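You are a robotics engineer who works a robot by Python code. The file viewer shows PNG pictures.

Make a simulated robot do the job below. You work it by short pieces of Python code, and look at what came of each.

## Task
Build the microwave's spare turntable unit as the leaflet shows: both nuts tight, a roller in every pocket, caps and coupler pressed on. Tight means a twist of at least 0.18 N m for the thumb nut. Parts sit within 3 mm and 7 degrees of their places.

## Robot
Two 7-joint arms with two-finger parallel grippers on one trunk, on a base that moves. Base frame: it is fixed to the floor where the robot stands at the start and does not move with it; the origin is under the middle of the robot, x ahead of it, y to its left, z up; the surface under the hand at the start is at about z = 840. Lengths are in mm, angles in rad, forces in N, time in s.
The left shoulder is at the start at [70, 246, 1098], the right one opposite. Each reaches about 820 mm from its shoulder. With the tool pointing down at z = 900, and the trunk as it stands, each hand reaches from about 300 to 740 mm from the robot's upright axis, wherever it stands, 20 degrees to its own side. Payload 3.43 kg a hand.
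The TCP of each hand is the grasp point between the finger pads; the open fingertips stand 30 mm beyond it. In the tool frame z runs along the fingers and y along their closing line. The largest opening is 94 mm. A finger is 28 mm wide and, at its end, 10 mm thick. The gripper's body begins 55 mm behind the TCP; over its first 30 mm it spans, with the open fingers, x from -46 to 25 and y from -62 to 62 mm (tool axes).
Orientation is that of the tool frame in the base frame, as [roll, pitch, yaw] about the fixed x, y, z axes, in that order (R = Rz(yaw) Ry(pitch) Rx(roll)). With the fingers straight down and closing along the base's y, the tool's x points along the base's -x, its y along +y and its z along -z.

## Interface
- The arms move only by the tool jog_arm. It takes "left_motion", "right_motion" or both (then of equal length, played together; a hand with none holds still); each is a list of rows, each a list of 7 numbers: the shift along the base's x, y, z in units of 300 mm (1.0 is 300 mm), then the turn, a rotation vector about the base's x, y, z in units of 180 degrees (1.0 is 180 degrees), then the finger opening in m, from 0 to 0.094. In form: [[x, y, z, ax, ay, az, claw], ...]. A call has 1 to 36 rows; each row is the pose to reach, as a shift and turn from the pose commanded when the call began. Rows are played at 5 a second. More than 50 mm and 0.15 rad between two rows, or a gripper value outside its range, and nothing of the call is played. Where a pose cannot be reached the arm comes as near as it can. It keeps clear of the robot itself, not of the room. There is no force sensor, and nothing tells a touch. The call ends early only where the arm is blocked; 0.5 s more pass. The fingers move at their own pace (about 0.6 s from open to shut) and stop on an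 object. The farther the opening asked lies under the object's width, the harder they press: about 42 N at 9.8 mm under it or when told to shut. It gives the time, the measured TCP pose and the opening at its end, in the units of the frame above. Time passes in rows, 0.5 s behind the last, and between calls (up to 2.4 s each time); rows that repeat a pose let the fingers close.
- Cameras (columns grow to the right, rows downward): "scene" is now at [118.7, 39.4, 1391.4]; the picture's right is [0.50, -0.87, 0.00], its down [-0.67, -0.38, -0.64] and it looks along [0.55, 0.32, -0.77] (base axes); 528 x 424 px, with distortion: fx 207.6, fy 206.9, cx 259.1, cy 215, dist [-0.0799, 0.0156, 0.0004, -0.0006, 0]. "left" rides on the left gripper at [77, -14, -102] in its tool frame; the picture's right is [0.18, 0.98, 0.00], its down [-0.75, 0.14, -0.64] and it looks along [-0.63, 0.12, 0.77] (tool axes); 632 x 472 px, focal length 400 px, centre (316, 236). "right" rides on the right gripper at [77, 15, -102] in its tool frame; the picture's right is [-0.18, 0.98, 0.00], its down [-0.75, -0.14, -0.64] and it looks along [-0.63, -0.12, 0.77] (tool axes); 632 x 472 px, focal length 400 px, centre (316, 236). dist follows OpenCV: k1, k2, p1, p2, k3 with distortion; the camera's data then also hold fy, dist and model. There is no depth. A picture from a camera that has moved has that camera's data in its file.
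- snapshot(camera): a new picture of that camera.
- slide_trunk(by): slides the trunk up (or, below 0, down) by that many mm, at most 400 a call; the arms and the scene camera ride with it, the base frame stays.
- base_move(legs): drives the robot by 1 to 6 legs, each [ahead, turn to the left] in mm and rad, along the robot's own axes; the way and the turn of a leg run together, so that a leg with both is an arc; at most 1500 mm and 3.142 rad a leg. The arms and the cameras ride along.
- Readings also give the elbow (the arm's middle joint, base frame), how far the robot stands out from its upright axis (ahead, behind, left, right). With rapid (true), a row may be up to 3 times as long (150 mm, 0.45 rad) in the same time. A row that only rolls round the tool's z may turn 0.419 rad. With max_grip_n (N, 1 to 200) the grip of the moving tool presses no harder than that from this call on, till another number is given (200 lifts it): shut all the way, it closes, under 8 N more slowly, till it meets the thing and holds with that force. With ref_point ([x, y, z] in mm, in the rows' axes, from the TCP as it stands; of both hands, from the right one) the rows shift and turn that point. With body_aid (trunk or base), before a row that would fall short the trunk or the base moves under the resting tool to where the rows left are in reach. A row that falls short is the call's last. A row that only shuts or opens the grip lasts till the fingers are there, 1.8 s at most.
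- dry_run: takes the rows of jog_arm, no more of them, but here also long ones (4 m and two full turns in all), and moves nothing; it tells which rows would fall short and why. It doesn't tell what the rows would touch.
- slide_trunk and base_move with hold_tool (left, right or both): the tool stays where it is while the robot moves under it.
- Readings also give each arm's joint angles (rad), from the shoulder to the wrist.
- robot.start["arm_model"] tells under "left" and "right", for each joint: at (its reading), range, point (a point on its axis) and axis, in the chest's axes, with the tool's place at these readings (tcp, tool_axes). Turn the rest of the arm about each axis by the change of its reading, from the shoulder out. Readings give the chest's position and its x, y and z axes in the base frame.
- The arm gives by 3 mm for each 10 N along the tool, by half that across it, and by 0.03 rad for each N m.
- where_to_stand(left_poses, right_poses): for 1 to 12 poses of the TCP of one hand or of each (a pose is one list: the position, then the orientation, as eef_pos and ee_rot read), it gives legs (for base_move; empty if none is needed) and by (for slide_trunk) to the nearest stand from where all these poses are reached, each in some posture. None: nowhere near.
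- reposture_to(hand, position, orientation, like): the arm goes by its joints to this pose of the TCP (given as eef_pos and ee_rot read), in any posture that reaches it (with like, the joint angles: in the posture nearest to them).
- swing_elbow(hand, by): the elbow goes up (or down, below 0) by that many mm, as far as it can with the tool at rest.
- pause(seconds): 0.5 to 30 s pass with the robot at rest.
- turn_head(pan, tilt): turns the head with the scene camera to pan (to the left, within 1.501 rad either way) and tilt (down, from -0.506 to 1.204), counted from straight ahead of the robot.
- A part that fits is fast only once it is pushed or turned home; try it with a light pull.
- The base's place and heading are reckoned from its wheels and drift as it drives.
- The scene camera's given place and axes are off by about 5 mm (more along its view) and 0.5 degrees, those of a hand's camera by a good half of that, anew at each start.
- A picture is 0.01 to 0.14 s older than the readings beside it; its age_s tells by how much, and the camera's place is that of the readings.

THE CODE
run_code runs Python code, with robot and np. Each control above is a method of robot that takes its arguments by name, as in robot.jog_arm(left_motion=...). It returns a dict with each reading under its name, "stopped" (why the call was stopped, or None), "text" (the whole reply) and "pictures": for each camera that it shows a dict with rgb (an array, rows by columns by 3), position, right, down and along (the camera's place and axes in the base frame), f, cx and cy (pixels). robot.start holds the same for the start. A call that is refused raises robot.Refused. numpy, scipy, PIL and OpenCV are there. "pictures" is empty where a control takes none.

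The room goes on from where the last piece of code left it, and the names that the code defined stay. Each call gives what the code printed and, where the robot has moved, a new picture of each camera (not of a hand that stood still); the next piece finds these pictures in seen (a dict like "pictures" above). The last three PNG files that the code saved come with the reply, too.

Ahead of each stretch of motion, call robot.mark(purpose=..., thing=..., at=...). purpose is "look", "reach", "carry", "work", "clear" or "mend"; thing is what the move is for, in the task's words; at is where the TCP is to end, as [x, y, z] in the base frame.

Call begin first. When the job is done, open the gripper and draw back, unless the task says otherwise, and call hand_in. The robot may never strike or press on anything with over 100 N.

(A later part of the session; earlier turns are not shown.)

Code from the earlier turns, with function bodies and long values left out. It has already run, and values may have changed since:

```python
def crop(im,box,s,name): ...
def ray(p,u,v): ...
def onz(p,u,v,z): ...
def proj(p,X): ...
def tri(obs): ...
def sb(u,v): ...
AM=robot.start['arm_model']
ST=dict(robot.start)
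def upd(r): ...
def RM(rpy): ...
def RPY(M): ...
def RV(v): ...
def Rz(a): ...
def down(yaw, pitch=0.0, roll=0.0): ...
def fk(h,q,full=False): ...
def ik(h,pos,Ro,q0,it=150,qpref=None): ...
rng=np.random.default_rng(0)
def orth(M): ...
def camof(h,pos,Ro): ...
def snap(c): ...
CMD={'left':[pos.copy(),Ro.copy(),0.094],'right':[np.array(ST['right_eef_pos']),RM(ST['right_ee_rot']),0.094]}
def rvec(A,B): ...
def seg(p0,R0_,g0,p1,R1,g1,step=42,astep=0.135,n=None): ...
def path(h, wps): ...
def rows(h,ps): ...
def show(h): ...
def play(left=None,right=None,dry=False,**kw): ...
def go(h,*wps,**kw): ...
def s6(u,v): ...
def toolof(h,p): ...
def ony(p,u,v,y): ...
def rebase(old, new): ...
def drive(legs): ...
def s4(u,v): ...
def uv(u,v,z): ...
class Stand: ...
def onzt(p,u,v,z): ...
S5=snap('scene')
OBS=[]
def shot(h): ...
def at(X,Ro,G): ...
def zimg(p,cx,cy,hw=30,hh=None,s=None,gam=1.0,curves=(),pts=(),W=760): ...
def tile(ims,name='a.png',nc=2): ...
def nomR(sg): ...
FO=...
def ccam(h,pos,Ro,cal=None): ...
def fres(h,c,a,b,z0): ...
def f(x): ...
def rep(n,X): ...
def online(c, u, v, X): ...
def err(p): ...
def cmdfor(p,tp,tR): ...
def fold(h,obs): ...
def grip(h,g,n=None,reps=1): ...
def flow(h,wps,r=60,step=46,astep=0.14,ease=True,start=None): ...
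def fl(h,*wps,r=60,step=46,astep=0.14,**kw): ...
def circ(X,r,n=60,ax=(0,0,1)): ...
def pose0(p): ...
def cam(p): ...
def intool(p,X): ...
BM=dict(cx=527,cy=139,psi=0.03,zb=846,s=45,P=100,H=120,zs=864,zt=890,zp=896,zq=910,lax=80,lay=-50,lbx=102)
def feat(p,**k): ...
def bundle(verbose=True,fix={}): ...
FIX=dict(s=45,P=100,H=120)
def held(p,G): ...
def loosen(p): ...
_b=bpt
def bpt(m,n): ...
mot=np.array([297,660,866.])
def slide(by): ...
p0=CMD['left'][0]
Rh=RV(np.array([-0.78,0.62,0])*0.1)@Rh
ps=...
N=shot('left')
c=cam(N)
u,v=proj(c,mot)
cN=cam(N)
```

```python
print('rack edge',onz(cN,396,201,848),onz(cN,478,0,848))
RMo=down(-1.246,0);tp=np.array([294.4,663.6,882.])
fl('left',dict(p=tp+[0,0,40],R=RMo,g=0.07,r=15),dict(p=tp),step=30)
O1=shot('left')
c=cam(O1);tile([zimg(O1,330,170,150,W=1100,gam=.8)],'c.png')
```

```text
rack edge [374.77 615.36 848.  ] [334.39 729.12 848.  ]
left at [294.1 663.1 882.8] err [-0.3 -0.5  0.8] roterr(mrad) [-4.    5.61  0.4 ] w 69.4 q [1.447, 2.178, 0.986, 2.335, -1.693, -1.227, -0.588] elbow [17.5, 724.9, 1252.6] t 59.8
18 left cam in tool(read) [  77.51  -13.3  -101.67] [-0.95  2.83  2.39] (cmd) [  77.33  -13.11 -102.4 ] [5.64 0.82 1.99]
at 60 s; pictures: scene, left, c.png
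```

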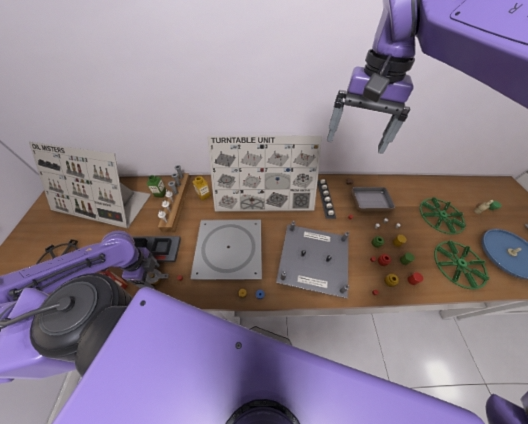

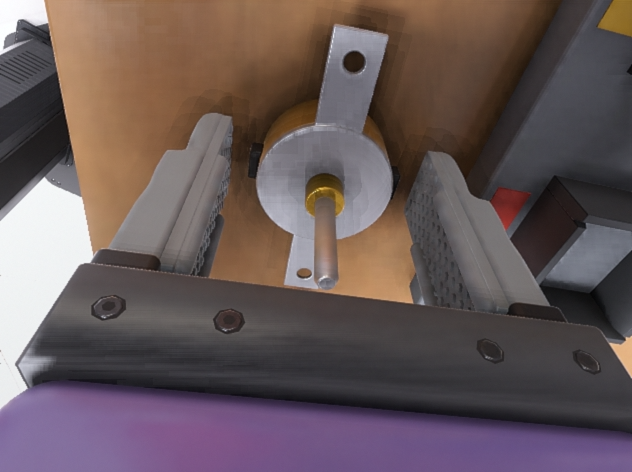

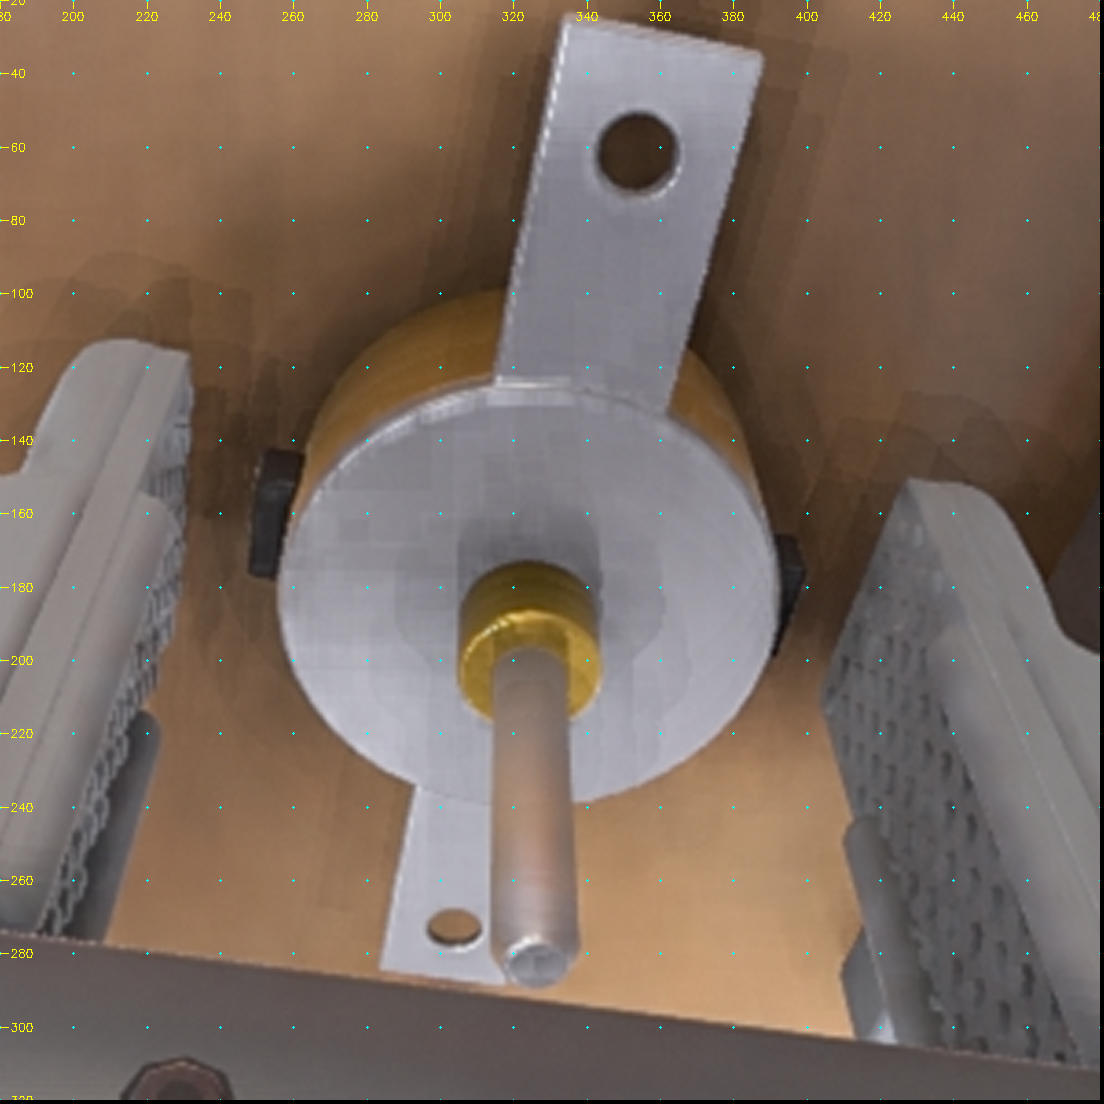

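```python
grip('left',0.0,30)
O2=shot('left')
tile([zimg(O2,353,62,25,W=500),zimg(O2,304,273,25,W=500),zimg(O2,326,275,25,W=500),zimg(O1,353,62,25,W=500),zimg(O1,304,273,25,W=500),zimg(N,312,162,15,W=500)],'c.png',3)
```

```text
left at [294.  663.4 883. ] err [-0.4 -0.2  1. ] roterr(mrad) [-3.28 -2.78 -0.59] w 57.2 q [1.447, 2.183, 0.984, 2.339, -1.7, -1.22, -0.592] elbow [14.9, 727.8, 1250.8] t 61.1
19 left cam in tool(read) [  78.81  -14.25 -101.34] [ 0.37  0.36 -1.  ] (cmd) [  79.17  -14.81 -102.  ] [-1.22 -3.64 -0.41]
at 61 s; pictures: scene, left, c.png
```

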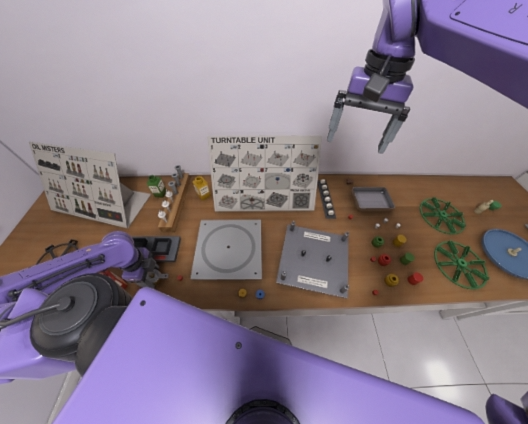

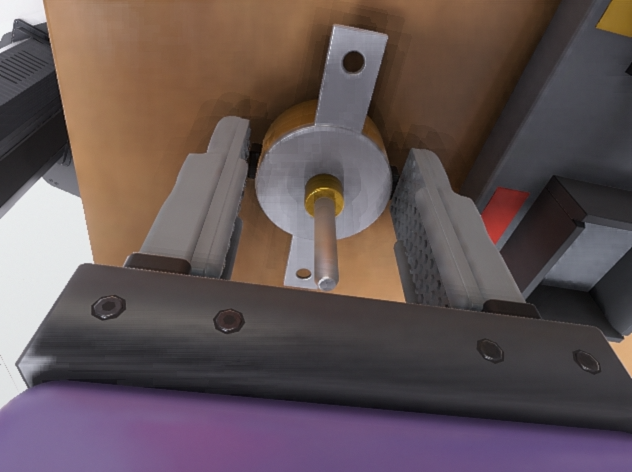

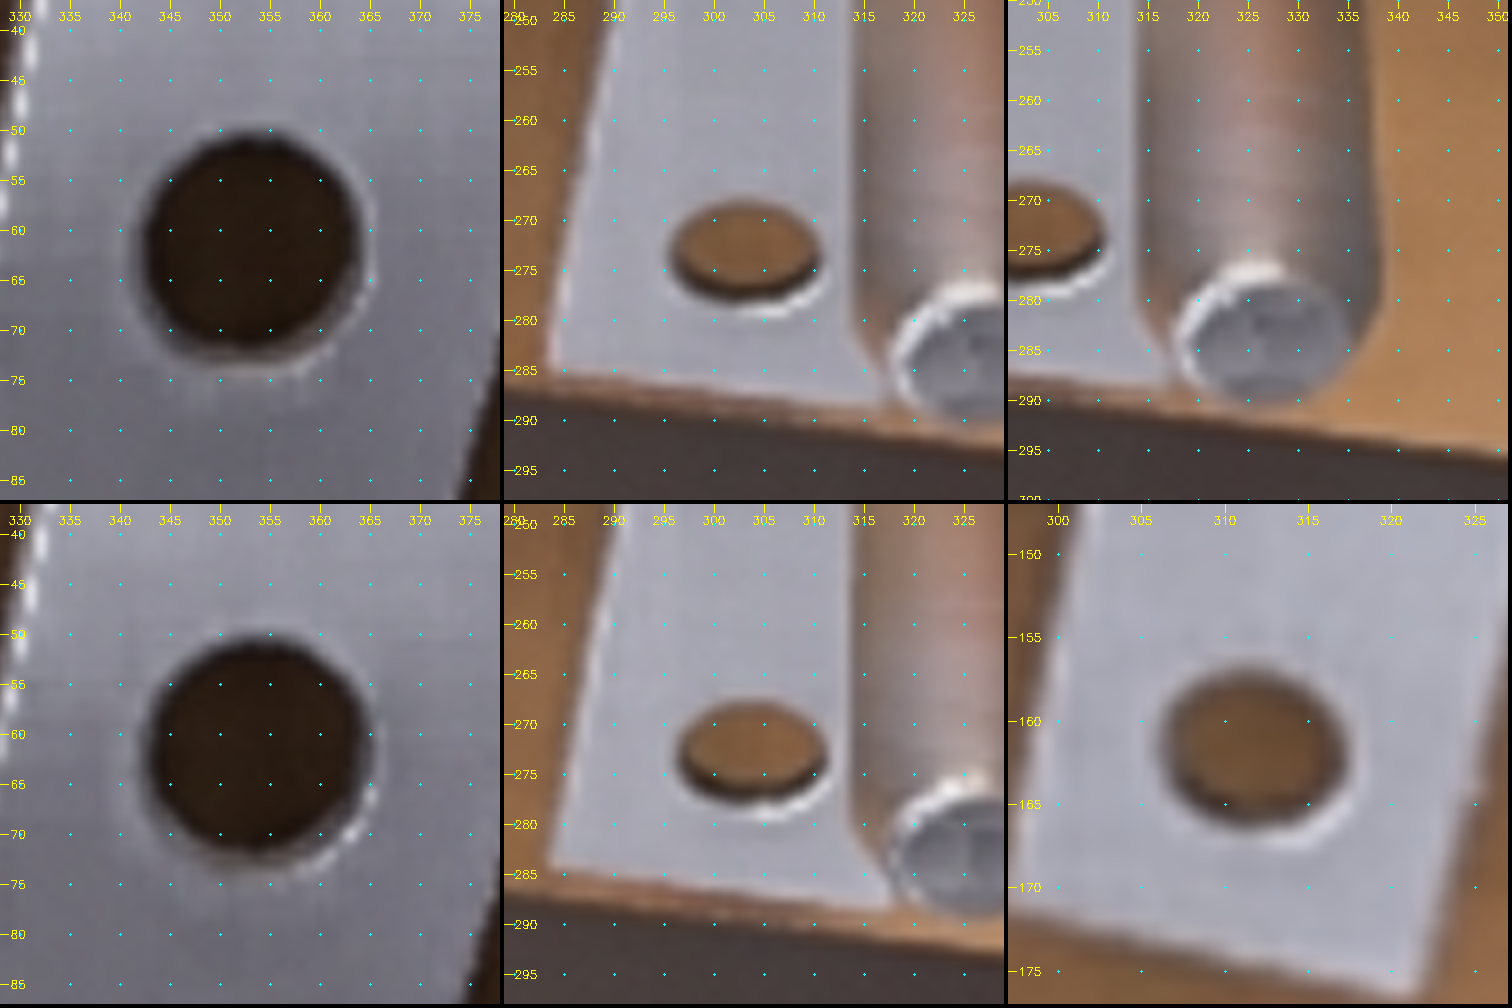

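```python
from scipy.optimize import brentq
def inhand_motor(p,n,f_):
    c=cam(p);z=brentq(lambda z:np.linalg.norm(onz(c,*n,z)-onz(c,*f_,z))-90,780,1000) 
    return z,intool(p,onz(c,*n,z)),intool(p,onz(c,*f_,z))
z,Hn,Hf=inhand_motor(O2,(352.7,62),(303,273.7));print(z,Hn,Hf,'hole dia',np.linalg.norm(onz(cam(O2),341,62,z)-onz(cam(O2),364.5,62,z)))
Hm=(Hn+Hf)/2;dyaw=np.arctan2(*(RMo@(Hf-Hn))[1::-1])+1.246;print(dyaw)
print('shaft tip',intool(O2,online(cam(O2),326.2,283.7,held(O2,Hm))))
RMp=down(BM['psi']-np.pi/2-dyaw,0);ctr=np.array([BM['cx'],BM['cy'],0])
tp=at(ctr+[0,0,BM['zt']+13],RMp,Hm)
robot.mark(purpose='carry',thing='motor',at=(tp-[0,0,28]).tolist())
p0=CMD['left'][0]
ps=flow('left',[dict(p=p0+[0,0,58],r=25),dict(p=[450,560,968],R=down(-1.35),r=120),dict(p=tp+[0,0,48],R=RMp,r=28),dict(p=tp)])
play(left=ps,dry=True)
```

```text
861.9814209944399 [41.58 -0.16 20.24] [-48.42  -0.14  20.45] hole dia 6.89943419506988
0.00019171053741140476
shaft tip [ -3.48   0.14 -26.78]
17 rows; every row is in reach
at 61 s; pictures: scene
```

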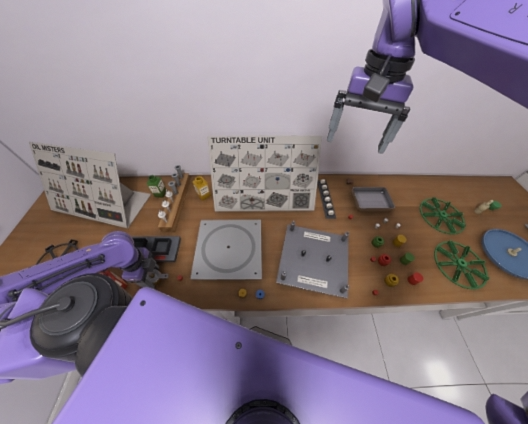

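```python
play(left=ps)
O3=shot('left');c=cam(O3)
pp=[proj(c,bpt(BM,n)) for n in('sL2','sR2','pNR1','pFR1','pNR2','pFR2','labA','labB','cNR','cFR')];print(np.array(pp))
tile([zimg(O3,353,50,45,W=740,gam=.7,pts=pp[:2]),zimg(O3,304,255,45,W=740,gam=.7,pts=pp[:2])],'c.png')
```

```text
left at [528.  140.7 925.6] err [ 0.31 -2.18  2.38] roterr(mrad) [-1.12  2.55  0.81] w 57.2 q [1.419, 0.101, 1.351, 1.388, -1.216, -1.564, 0.311] elbow [434.1, 451.0, 1203.5] t 65.2
20 left cam in tool(read) [  78.49  -13.72 -100.84] [-1.5   2.63  0.61] (cmd) [  76.38  -13.31 -103.18] [ 1.09  1.63 -0.2 ]
[[349.48  46.96]
 [303.49 251.78]
 [ 94.06 306.68]
 [459.94 348.68]
 [ 83.05 326.81]
 [466.27 368.53]
 [440.43 227.14]
 [476.75 232.65]
 [ 97.29 266.16]
 [457.05 311.56]]
at 65 s; pictures: scene, left, c.png
```

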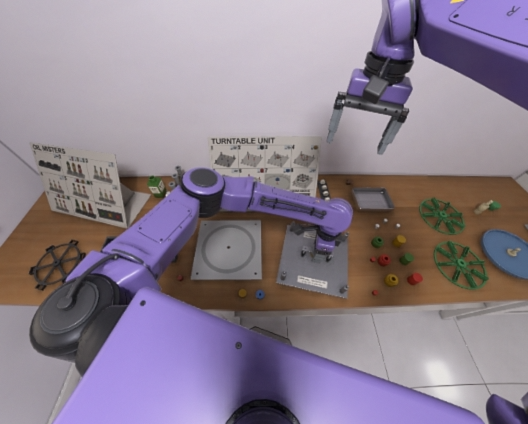

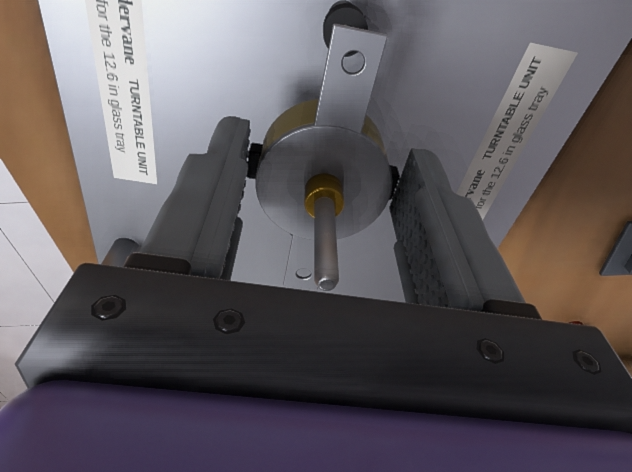

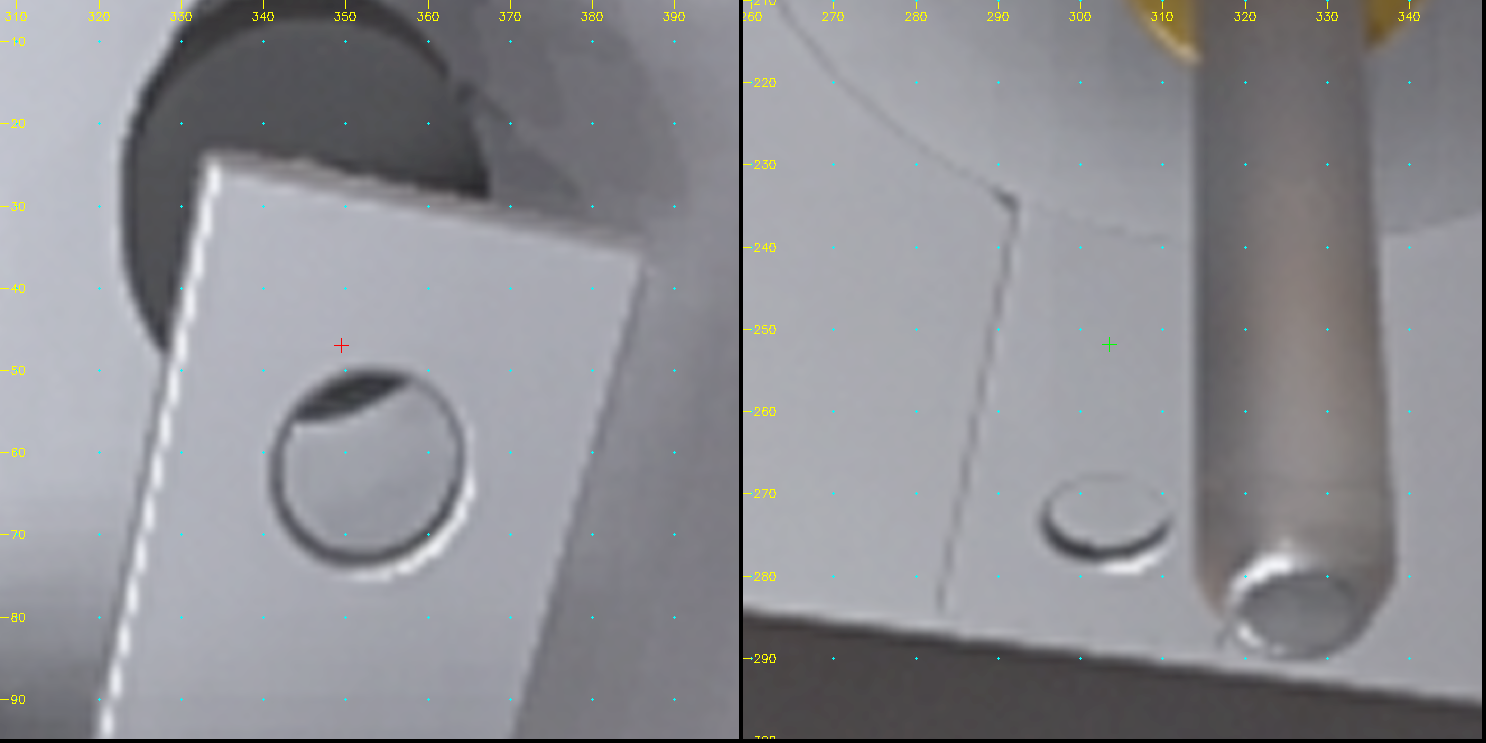

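```python
tile([zimg(O3,114,177,12,W=380),zimg(O3,157,183,12,W=380),zimg(O3,530,43,12,W=380),zimg(O3,576,53,12,W=380)],'c.png',4)
```

```text
at 65 s; pictures: c.png
```

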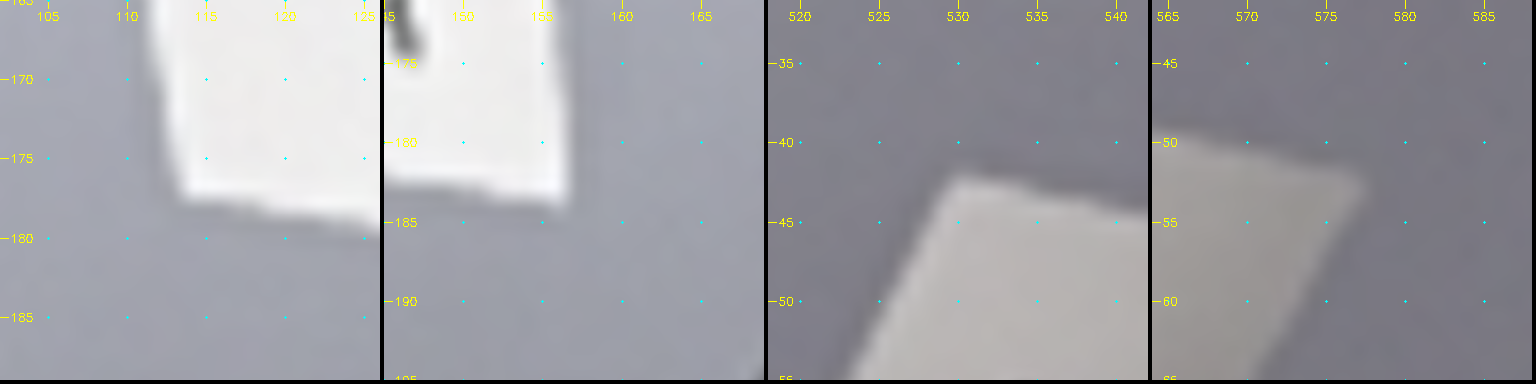

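```python
def bpt(m,n):
    o=np.array([m['cx'],m['cy'],0]);M=Rz(m['psi'])
    if n[:3] in('lab','nab'):
        x=m['lax' if n[3] in'AC' else 'lbx'];y=m['lay']*(1 if n[3] in'AB' else -1)
        return o+M@np.array([x*(1 if n[0]=='l' else -1),y,m['zb']])
    if n[0]=='g': return o+M@np.array([0,m['s']*(1 if n[1]=='L' else -1),m['zs']+8])
    return _b(m,n)
feat(O3,nabB=(113.3,177.6),nabA=(156.8,183.9),labC=(529.7,41.8),labD=(577.8,52.1),gL=(345.2,31.5))
bundle(True,FIX)
for p in(O2,):
    z,Hn,Hf=inhand_motor(p,(352.7,62),(303,273.7));print(z,Hn,Hf)
print(bpt(BM,'sL2')-held(O3,Hn),bpt(BM,'sR2')-held(O3,Hf))
```

```text
cal {'left': array([-1.39, -3.05, -1.09,  0.46,  0.4 ,  1.91]), 'right': array([-0., -0., -0., -0.,  0., -0.])} [13.66  0.79 29.97] cost 23.2
{'cx': '527.543+-0.40', 'cy': '139.479+-0.30', 'psi': '0.046+-0.00', 'zb': '846.769+-0.72', 's': '45.009+-0.05', 'P': '99.999+-0.05', 'H': '119.993+-0.05', 'zs': '864.480+-0.66', 'zt': '889.787+-0.63', 'zp': '892.478+-0.70', 'zq': '905.259+-0.73', 'lax': '79.170+-0.25', 'lay': '-50.190+-0.19', 'lbx': '101.342+-0.30'}
[ 0.08  0.22  0.03  0.48 -0.65 -0.11] {}
[ 0.03  0.2   0.15  1.44  0.14 -0.32] {}
[-0.    5.    0.07  1.15  0.1  -2.47] {}
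[ 0.17 -0.04  0.09 -0.13 -0.76 -0.13] {}
[-0.01 -0.26 -0.1  -0.32  0.2  -0.59] {}
[ 0.02  0.07  0.08  0.08 -0.13  0.14] {}
[-0.17  0.23 -0.07  0.25  0.21  0.05] {}
[-0.08 -0.5  -0.26 -1.55 -0.31  2.  ] {}
[-0.53  0.28 -1.11 -1.17 -0.01  0.41] {}
[ 0.1  -0.05  0.31  1.37  0.76 -0.96] {'gL': [0.3, 1.2]}
_g1 [511.62 807.08 846.89] [3.33 1.34 3.97]
_g2 [596.33 840.56 846.9 ] [1.43 0.66 1.37]
_h2 [547.58 732.38 880.99] [1.5 0.5 1.5]
_h3 [595.89 745.47 880.69] [1.82 0.46 1.45]
_lf [743.52 180.68 850.4 ] [16.13  3.33  7.6 ]
_lg [736.34 169.72 847.31] [15.62  2.77  7.67]
_lm [708.21 309.35 858.48] [4.43 1.74 2.89]
_lr [718.8  315.7  872.04] [4.4  1.77 2.6 ]
_plc [626.54 372.03 858.44] [1.27 0.83 1.45]
_plh [600.61 385.   859.51] [1.14 0.84 1.4 ]
861.965512262317 [41.55 -0.13 20.26] [-48.45  -0.14  20.47]
[ -0.55   0.53 -14.3 ] [ -0.37   0.52 -13.95]
at 65 s; pictures: none, as the robot has not moved
```

```python
p=CMD['left'][0]+[-0.45,0.5,0]
go('left',dict(p=p+[0,0,-9],n=2),dict(p=p+[0,0,-18],n=3))
O4=shot('left')
tile([zimg(O4,353,55,40,W=740,gam=.7),zimg(O4,304,265,40,W=740,gam=.7)],'c.png')
```

```text
left at [527.4 142.8 904.4] err [ 0.16 -0.58 -0.82] roterr(mrad) [-1.12  2.55  0.81] w 57.2 q [1.391, 0.091, 1.326, 1.36, -1.25, -1.524, 0.286] elbow [431.8, 446.7, 1195.5] t 66.8
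21 left cam in tool(read) [  77.21  -14.29 -103.24] [ 0.47  1.92 -0.59] (cmd) [  76.71  -13.95 -102.38] [ 3.06  0.92 -1.4 ]
at 67 s; pictures: scene, left, c.png
```

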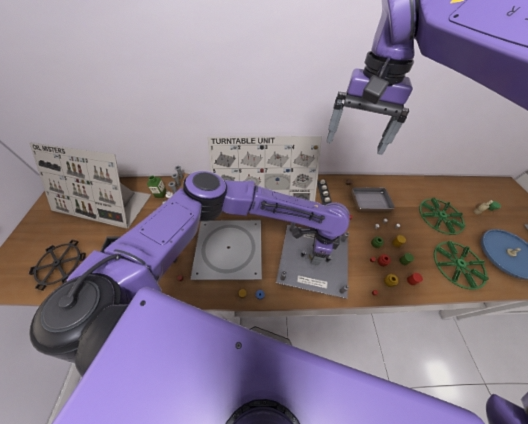

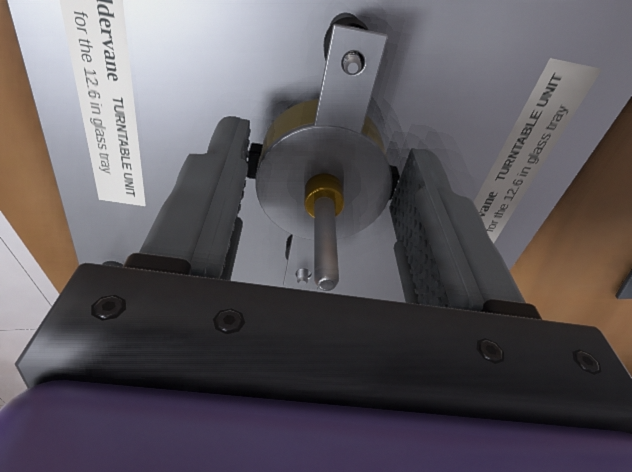

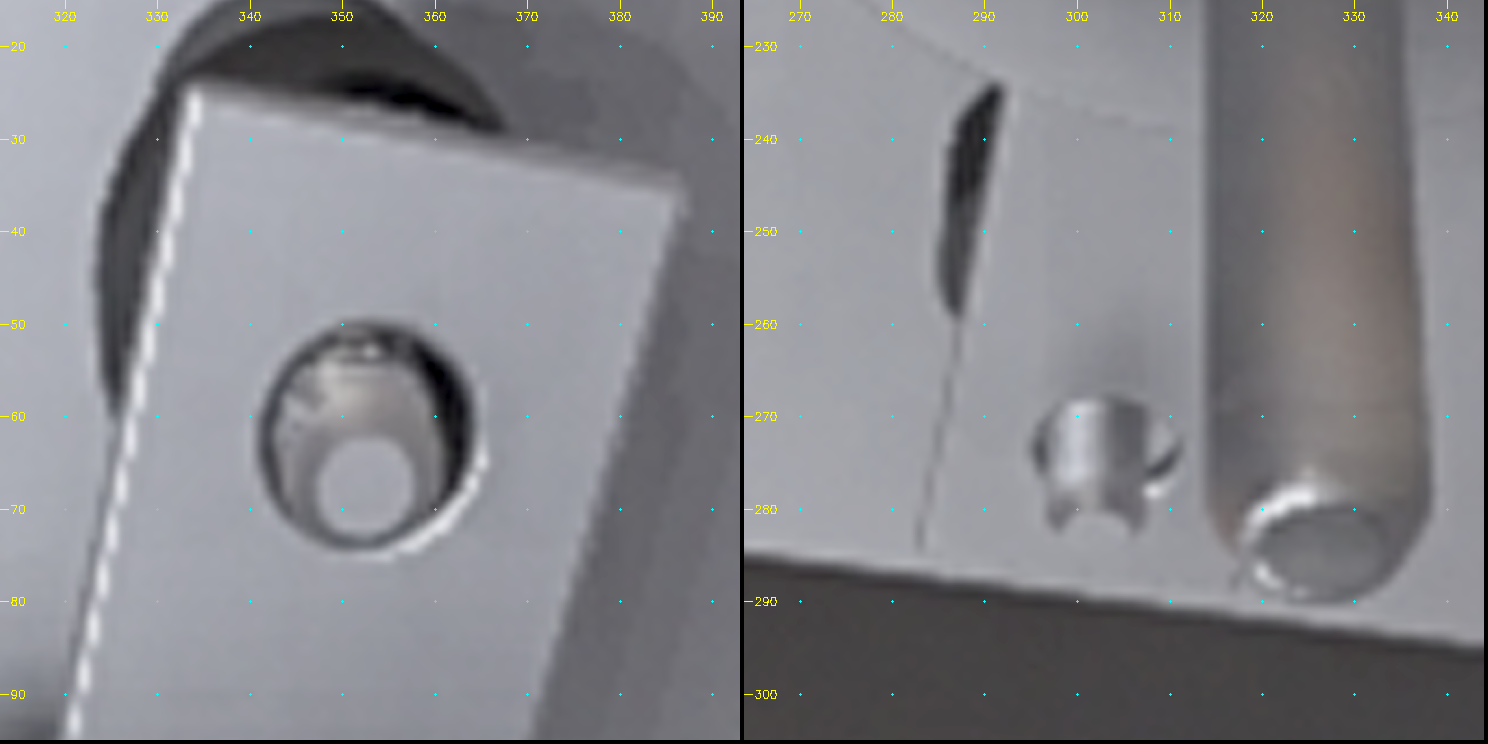

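```python
p=CMD['left'][0].copy()
go('left',dict(p=p+[0,0,-9],n=2),dict(p=p+[0,0,-12.2],n=2))
O5=shot('left')
robot.mark(purpose='clear',thing='motor',at=(p+[0,0,60]).tolist())
grip('left',0.072)
O6=shot('left')
tile([zimg(O5,340,110,100,W=740,gam=.7),zimg(O6,340,110,100,W=740,gam=.7)],'c.png')
print(onz(S5,242,289.5,848),onz(S5,260.3,291.2,848))
```

```text
left at [526.7 141.5 894.9] err [-0.54 -1.88  1.88] roterr(mrad) [-3.07  1.46  0.81] w 57.2 q [1.377, 0.084, 1.314, 1.344, -1.267, -1.501, 0.274] elbow [432.8, 447.0, 1191.2] t 67.8
22 left cam in tool(read) [  79.03  -14.59 -102.31] [2.01 1.41 0.32] (cmd) [  77.46  -15.12 -103.98] [ 3.6  -1.59 -0.49]
left at [526.8 141.9 893.5] err [-0.44 -1.48  0.48] roterr(mrad) [-3.07  1.46  0.81] w 72.3 q [1.374, 0.082, 1.311, 1.342, -1.271, -1.497, 0.272] elbow [434.6, 445.2, 1188.2] t 68.4
23 left cam in tool(read) [  79.39  -13.68 -102.02] [ 2.41  4.07 -0.13] (cmd) [  78.22  -14.08 -102.28] [ 4.    1.07 -0.94]
[347.01 348.71 848.  ] [358.51 292.56 848.  ]
at 68 s; pictures: scene, left, c.png
```

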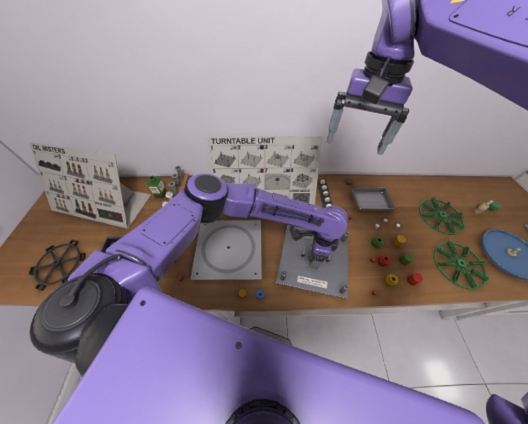

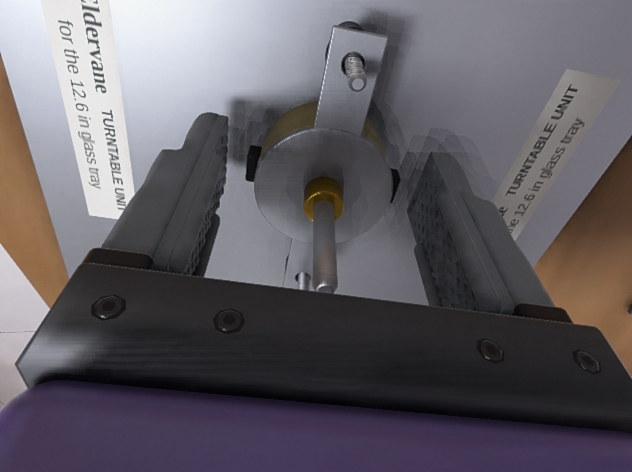

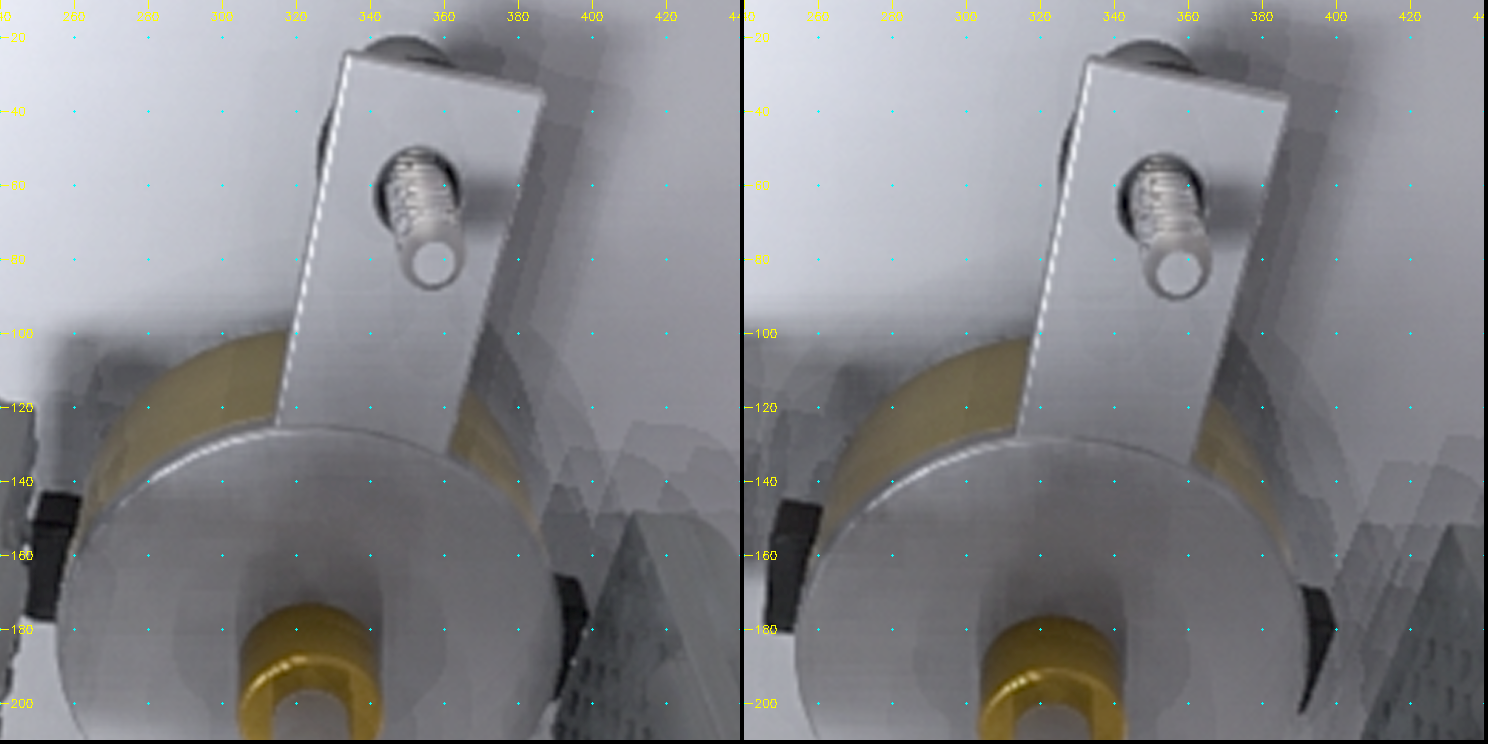

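```python
Rr0=OBS[1]
tile([zimg(Rr0,190,195,50,gam=.9),zimg(Rr0,452,145,50,gam=.9)],'b.png')
pNR=bpt(BM,'pNR1');print(pNR)
RH=down(0.35,0.7);tH=at([pNR[0],pNR[1],875],RH,[0,0,15]);print(tH)
rg=np.array(AM['right']['range']);sols=[]
for i in range(60):
    q,e=ik('right',tH,RH,rng.uniform(rg[:,0],rg[:,1]))
    if e<1e-3: sols.append(np.r_[q,fk('right',q,True)[2][3]])
print(np.array(sorted(sols,key=lambda s:s[0])))
nut1=np.array([344,347,848.])
RN=down(0.3,0);Rh=RV(np.array([0.53,0.85,0])*0.1)@RN;print(Rh[:,2])
p0=CMD['left'][0]
psL=flow('left',[dict(p=p0+[0,0,78],r=25),dict(p=[440,270,968],R=RV(np.array([0.53,0.85,0])*0.05)@down(-0.2),g=.06,r=60),dict(p=nut1+[0,-4,82],R=Rh,g=0.046)])
play(left=psL,dry=True)
```

```text
[432.2   35.03 892.48]
[423.12  31.72 886.47]
[[  -0.24    1.02    2.55    2.38   -0.15    1.06   -2.69   91.95 -260.91 1088.07]
 [   0.27    1.22    2.01    2.38   -0.2     1.03   -2.35  151.94 -288.3  1136.77]
 [   0.46    1.24    1.82    2.38   -0.21    1.02   -2.27  166.07 -291.2  1148.45]
 [   0.63    1.25    1.63    2.38   -2.82   -1.02    1.48  178.37 -292.71 1158.69]
 [   0.89    1.24    1.37    2.38   -2.84   -1.01    1.58  196.3  -293.23 1173.71]
 [   1.32    1.17    0.92    2.38   -0.28    1.01   -1.91  231.88 -288.27 1203.87]
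 [   1.33    1.17    0.91    2.38   -0.28    1.01   -1.91  232.82 -288.02 1204.68]
 [   1.44    1.13    0.8     2.38   -0.29    1.01   -1.84  245.02 -284.33 1215.14]
 [   1.61    1.04    0.62    2.38   -0.32    1.02   -1.7   269.49 -273.66 1236.33]
 [   1.86    0.74    0.34    2.38   -0.4     1.05   -1.33  329.24 -224.43 1289.44]
 [   1.91    0.6     0.27    2.38   -0.44    1.07   -1.17  350.31 -194.99 1308.91]
 [   1.97    0.41    0.2     2.38   -0.48    1.11   -0.96  373.51 -147.11 1331.27]
 [   2.01    0.14    0.12    2.38   -0.52    1.16   -0.69  391.08  -76.3  1350.29]
 [   2.04   -0.13    0.06    2.38   -0.54    1.22   -0.43  393.01   -1.29 1356.43]
 [   2.04   -0.38   -0.01    2.38   -0.56    1.28   -0.2   380.13   69.17 1349.88]
 [   2.04   -0.38   -0.01    2.38   -0.56    1.28   -0.2   380.13   69.17 1349.88]
 [   2.04   -0.38   -0.01    2.38   -0.56    1.28   -0.2   380.13   69.17 1349.88]
 [   2.04   -0.38   -0.01    2.38   -0.56    1.28   -0.2   380.13   69.17 1349.88]
 [   2.04   -0.38   -0.01    2.38   -0.56    1.28   -0.2   380.13   69.17 1349.88]
 [   2.04   -0.35    0.      2.38   -0.55    1.27   -0.22  382.33   61.27 1351.25]
 [   2.62    2.55   -0.27    2.38   -2.63   -1.15    0.54   14.84 -173.68 1028.63]
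 [   2.62    2.55   -0.27    2.38   -2.63   -1.15    0.54   14.84 -173.68 1028.63]
 [   2.69    2.37   -0.36    2.38   -2.66   -1.11    0.73   42.04 -214.31 1049.01]
 [   2.87    2.14   -0.56    2.38   -0.14    1.07   -2.73   85.99 -256.68 1083.34]
 [   2.95    2.08   -0.65    2.38   -0.15    1.05   -2.64  100.3  -266.32 1094.77]
 [   2.95    2.08   -0.65    2.38   -0.15    1.05   -2.64  100.3  -266.32 1094.77]]
[-0.08  0.05 -0.99]
16 rows; every row is in reach
at 68 s; pictures: scene, b.png
```

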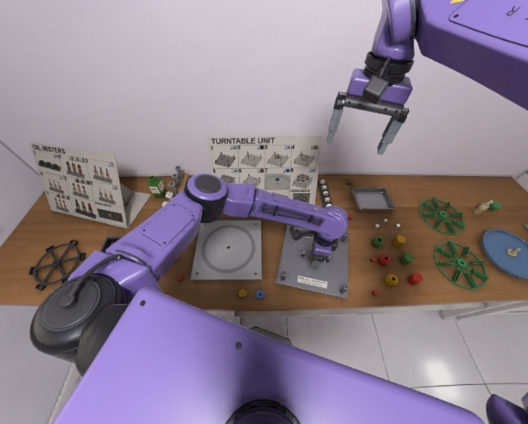

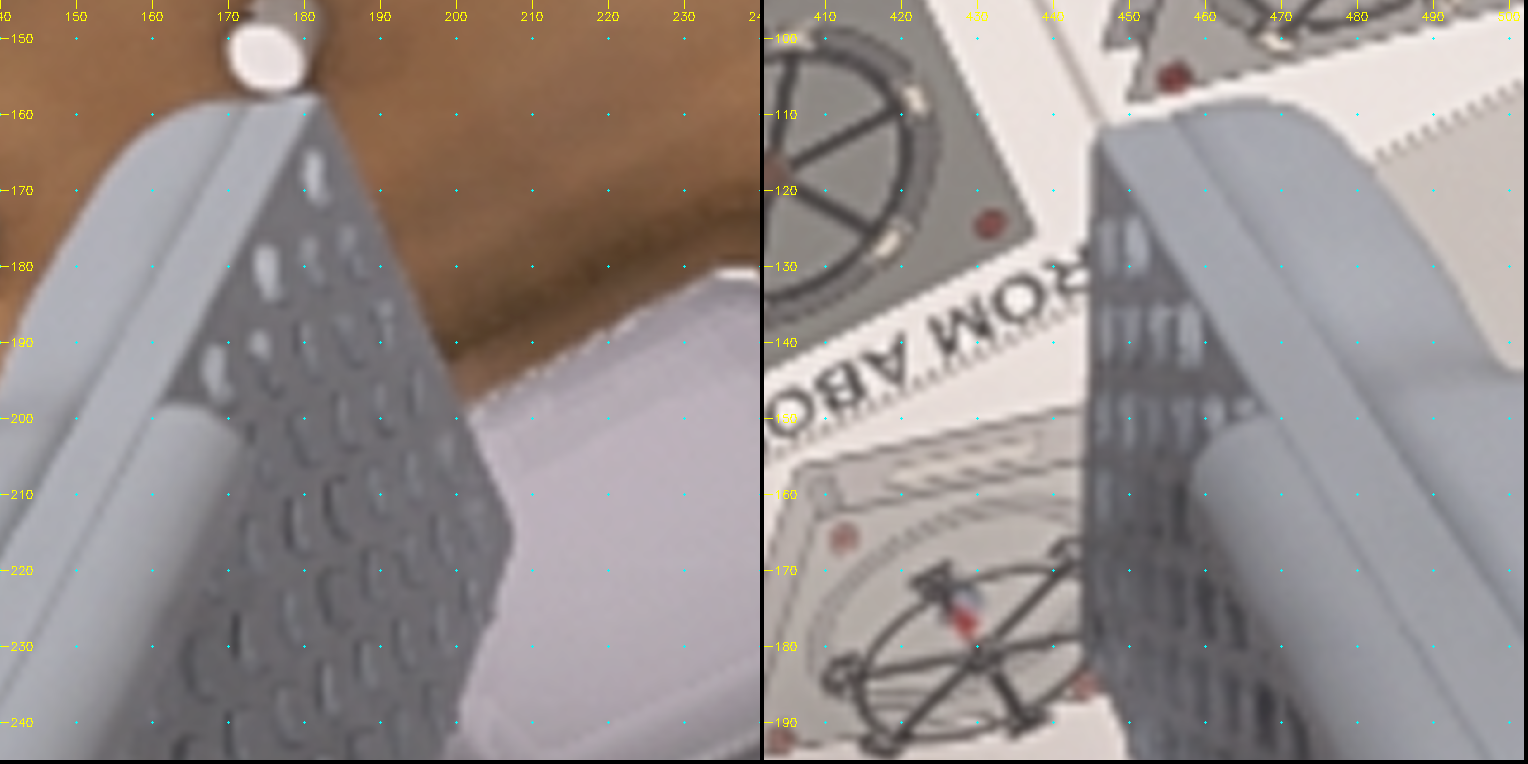

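```python
FO['right']=[(93.9,1,-1,182,157.2),(93.9,-1,-1,207.8,215.3),(93.9,1,1,445.3,112),(93.9,-1,1,443.7,180)]
robot.mark(purpose='reach',thing='thumb nut',at=[344,347,872])
play(left=psL)
Q1=shot('left');c=cam(Q1);u,v=proj(c,nut1);print(u,v)
tile([zimg(Q1,u,v,45,gam=.8,pts=[(u,v)]),zimg(Q1,*proj(c,[356,291,848]),55,gam=.8)],'c.png')
```

```text
left at [344.  342.1 929.6] err [ 0.  -0.9 -0.4] roterr(mrad) [ 0.49 -2.44  4.12] w 46.3 q [1.77, 0.698, 0.888, 2.403, -1.421, -1.33, 2.423] elbow [395.0, 623.3, 1283.8] t 72.5
24 left cam in tool(read) [  77.2   -14.12 -103.71] [0.84 0.91 0.54] (cmd) [  77.61  -15.28 -103.2 ] [ 1.37 -1.25 -3.74]
316.30130965088983 123.72714924732618
at 73 s; pictures: scene, left, c.png
```

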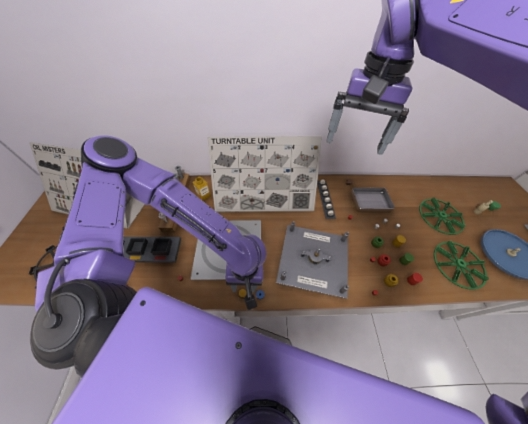

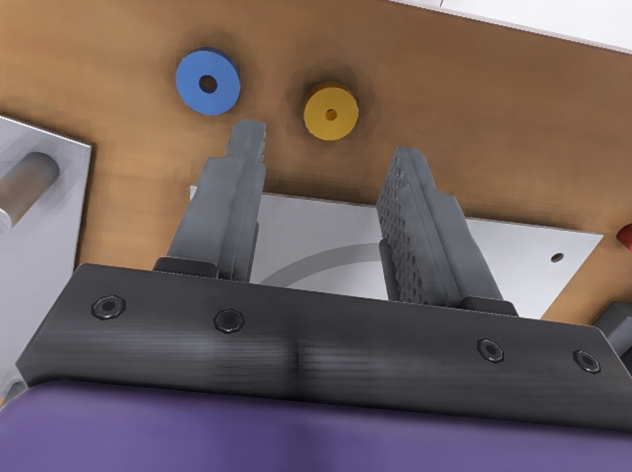

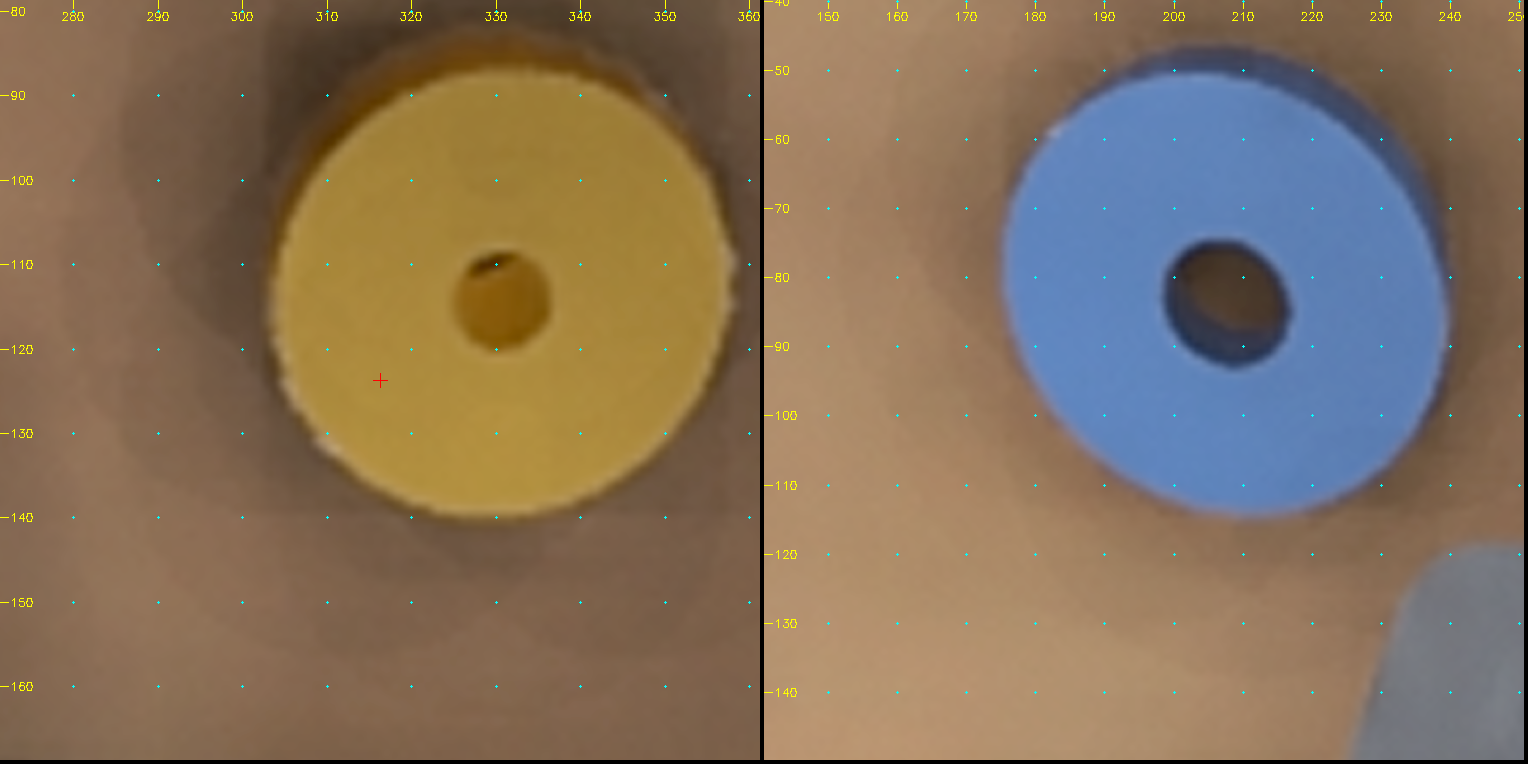

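```python
cQ=cam(Q1)
def cyl(p,ctr,r,z0,z1): return [proj(cam(p),circ([ctr[0],ctr[1],z],r)) for z in(z0,z1)]
n1=onz(cQ,330.6,114.3,850);bl=onz(cQ,207.6,83.8,847)
print(n1,np.linalg.norm(onz(cQ,303.7,114,850)-onz(cQ,358.2,114,850)),np.linalg.norm(onz(cQ,324.8,114,850)-onz(cQ,336.5,114,850)))
print(bl,np.linalg.norm(onz(cQ,175.2,79,847)-onz(cQ,239.8,88,847)))
tile([zimg(Q1,331,112,40,gam=.6,curves=cyl(Q1,n1,12,840,850)+cyl(Q1,n1,2.6,840,850)),zimg(Q1,207,82,42,gam=.6,curves=cyl(Q1,bl,14,840,847)+cyl(Q1,bl,4,840,847))],'c.png')
hov=tH-RH[:,2]*70+[0,0,50];RH0=down(0.35,0.45)
q,e=ik('right',hov,RH0,[1.32,1.17,0.92,2.38,-0.28,1.01,-1.91]);print(hov,q,e,fk('right',q,True)[2][3])
```

```text
[336.27 350.48 850.  ] 26.2155564598173 5.626996489663625
[349.29 294.16 847.  ] 28.3901915695682
[380.76  16.25 990.01] [ 1.74  1.49  0.93  2.49  0.4   1.28 -2.52] 0.3946693251686419 [ 153.69 -312.41 1244.6 ]
at 73 s; pictures: c.png
```

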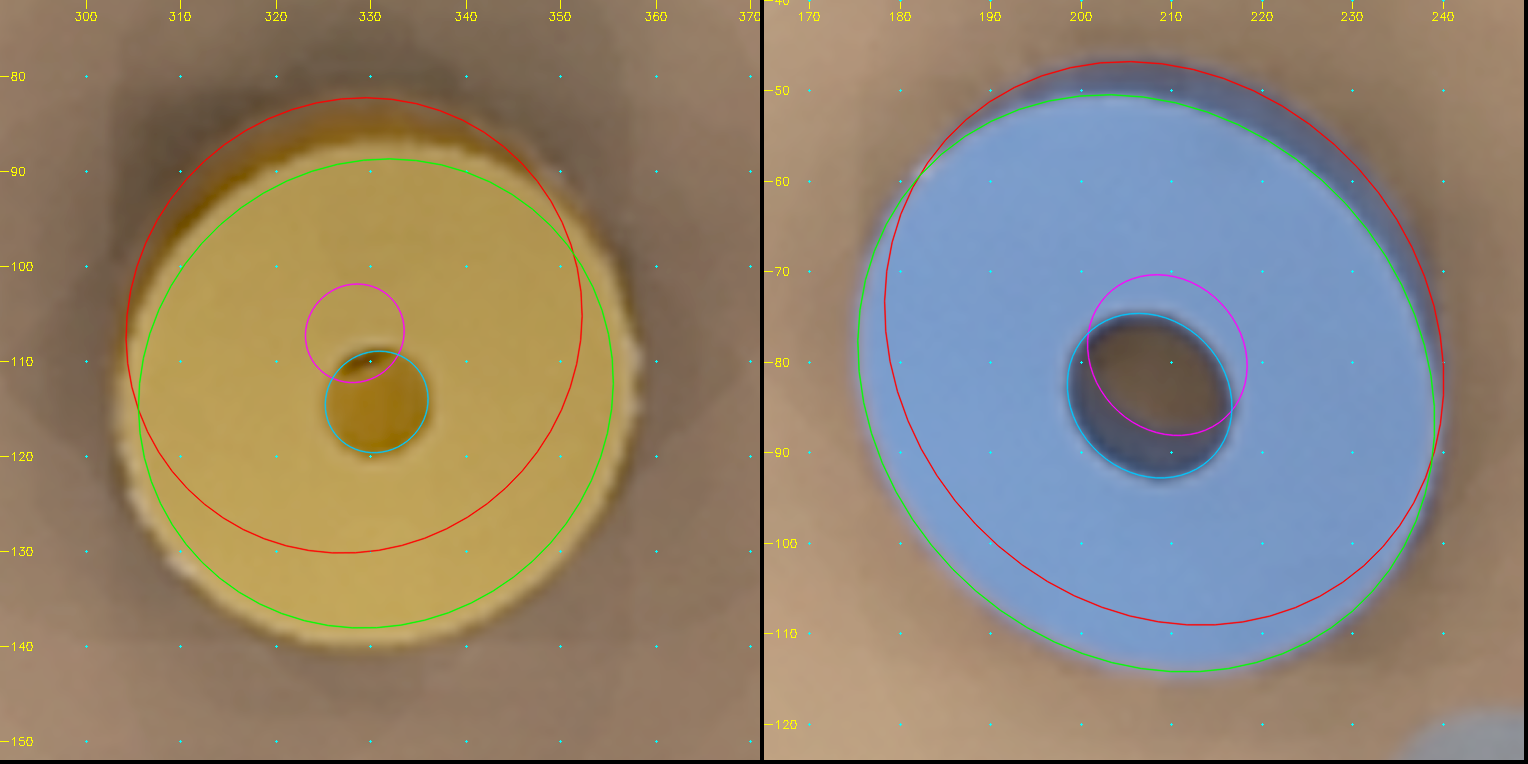

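```python
tp=np.array([n1[0],n1[1],872.8])
fl('left',dict(p=tp+[0,0,22],R=RN,g=0.042,r=10),dict(p=tp),step=25)
Q2=shot('left')
RH=down(0.45,0.6);tH=at([pNR[0],pNR[1],875],RH,[0,0,15])
hov=np.array([432,28,975.]);RH0=down(0.45,0.2)
q,e=ik('right',hov,RH0,[1.32,1.17,0.92,2.38,-0.28,1.01,-1.91]);print(hov,q,e,fk('right',q,True)[2][3])
q2,e=ik('right',tH,RH,q);print(q2,e)
c=cam(Q2);u,v=proj(c,n1)
tile([zimg(Q2,u,v,70,gam=.6,curves=cyl(Q2,n1,13.1,840,850)+cyl(Q2,n1,2.8,840,850))],'c.png')
```

```text
left at [335.5 349.8 874.5] err [-0.77 -0.68  1.7 ] roterr(mrad) [5.34 1.67 4.59] w 42.4 q [1.578, 0.73, 0.824, 2.37, -1.792, -1.271, 2.499] elbow [390.5, 632.4, 1235.1] t 74.0
25 left cam in tool(read) [  76.16  -13.95 -102.58] [0.17 1.93 2.83] (cmd) [  77.04  -15.3  -104.2 ] [-5.42  1.95 -1.76]
[432.  28. 975.] [ 1.83  1.07  0.97  2.36  0.87  1.28 -2.65] 1.1446729790287652e-06 [ 266.77 -273.5  1280.58]
[ 1.45  1.16  0.87  2.36 -0.01  0.91 -2.08] 5.612531111912211e-07
at 74 s; pictures: scene, left, c.png
```

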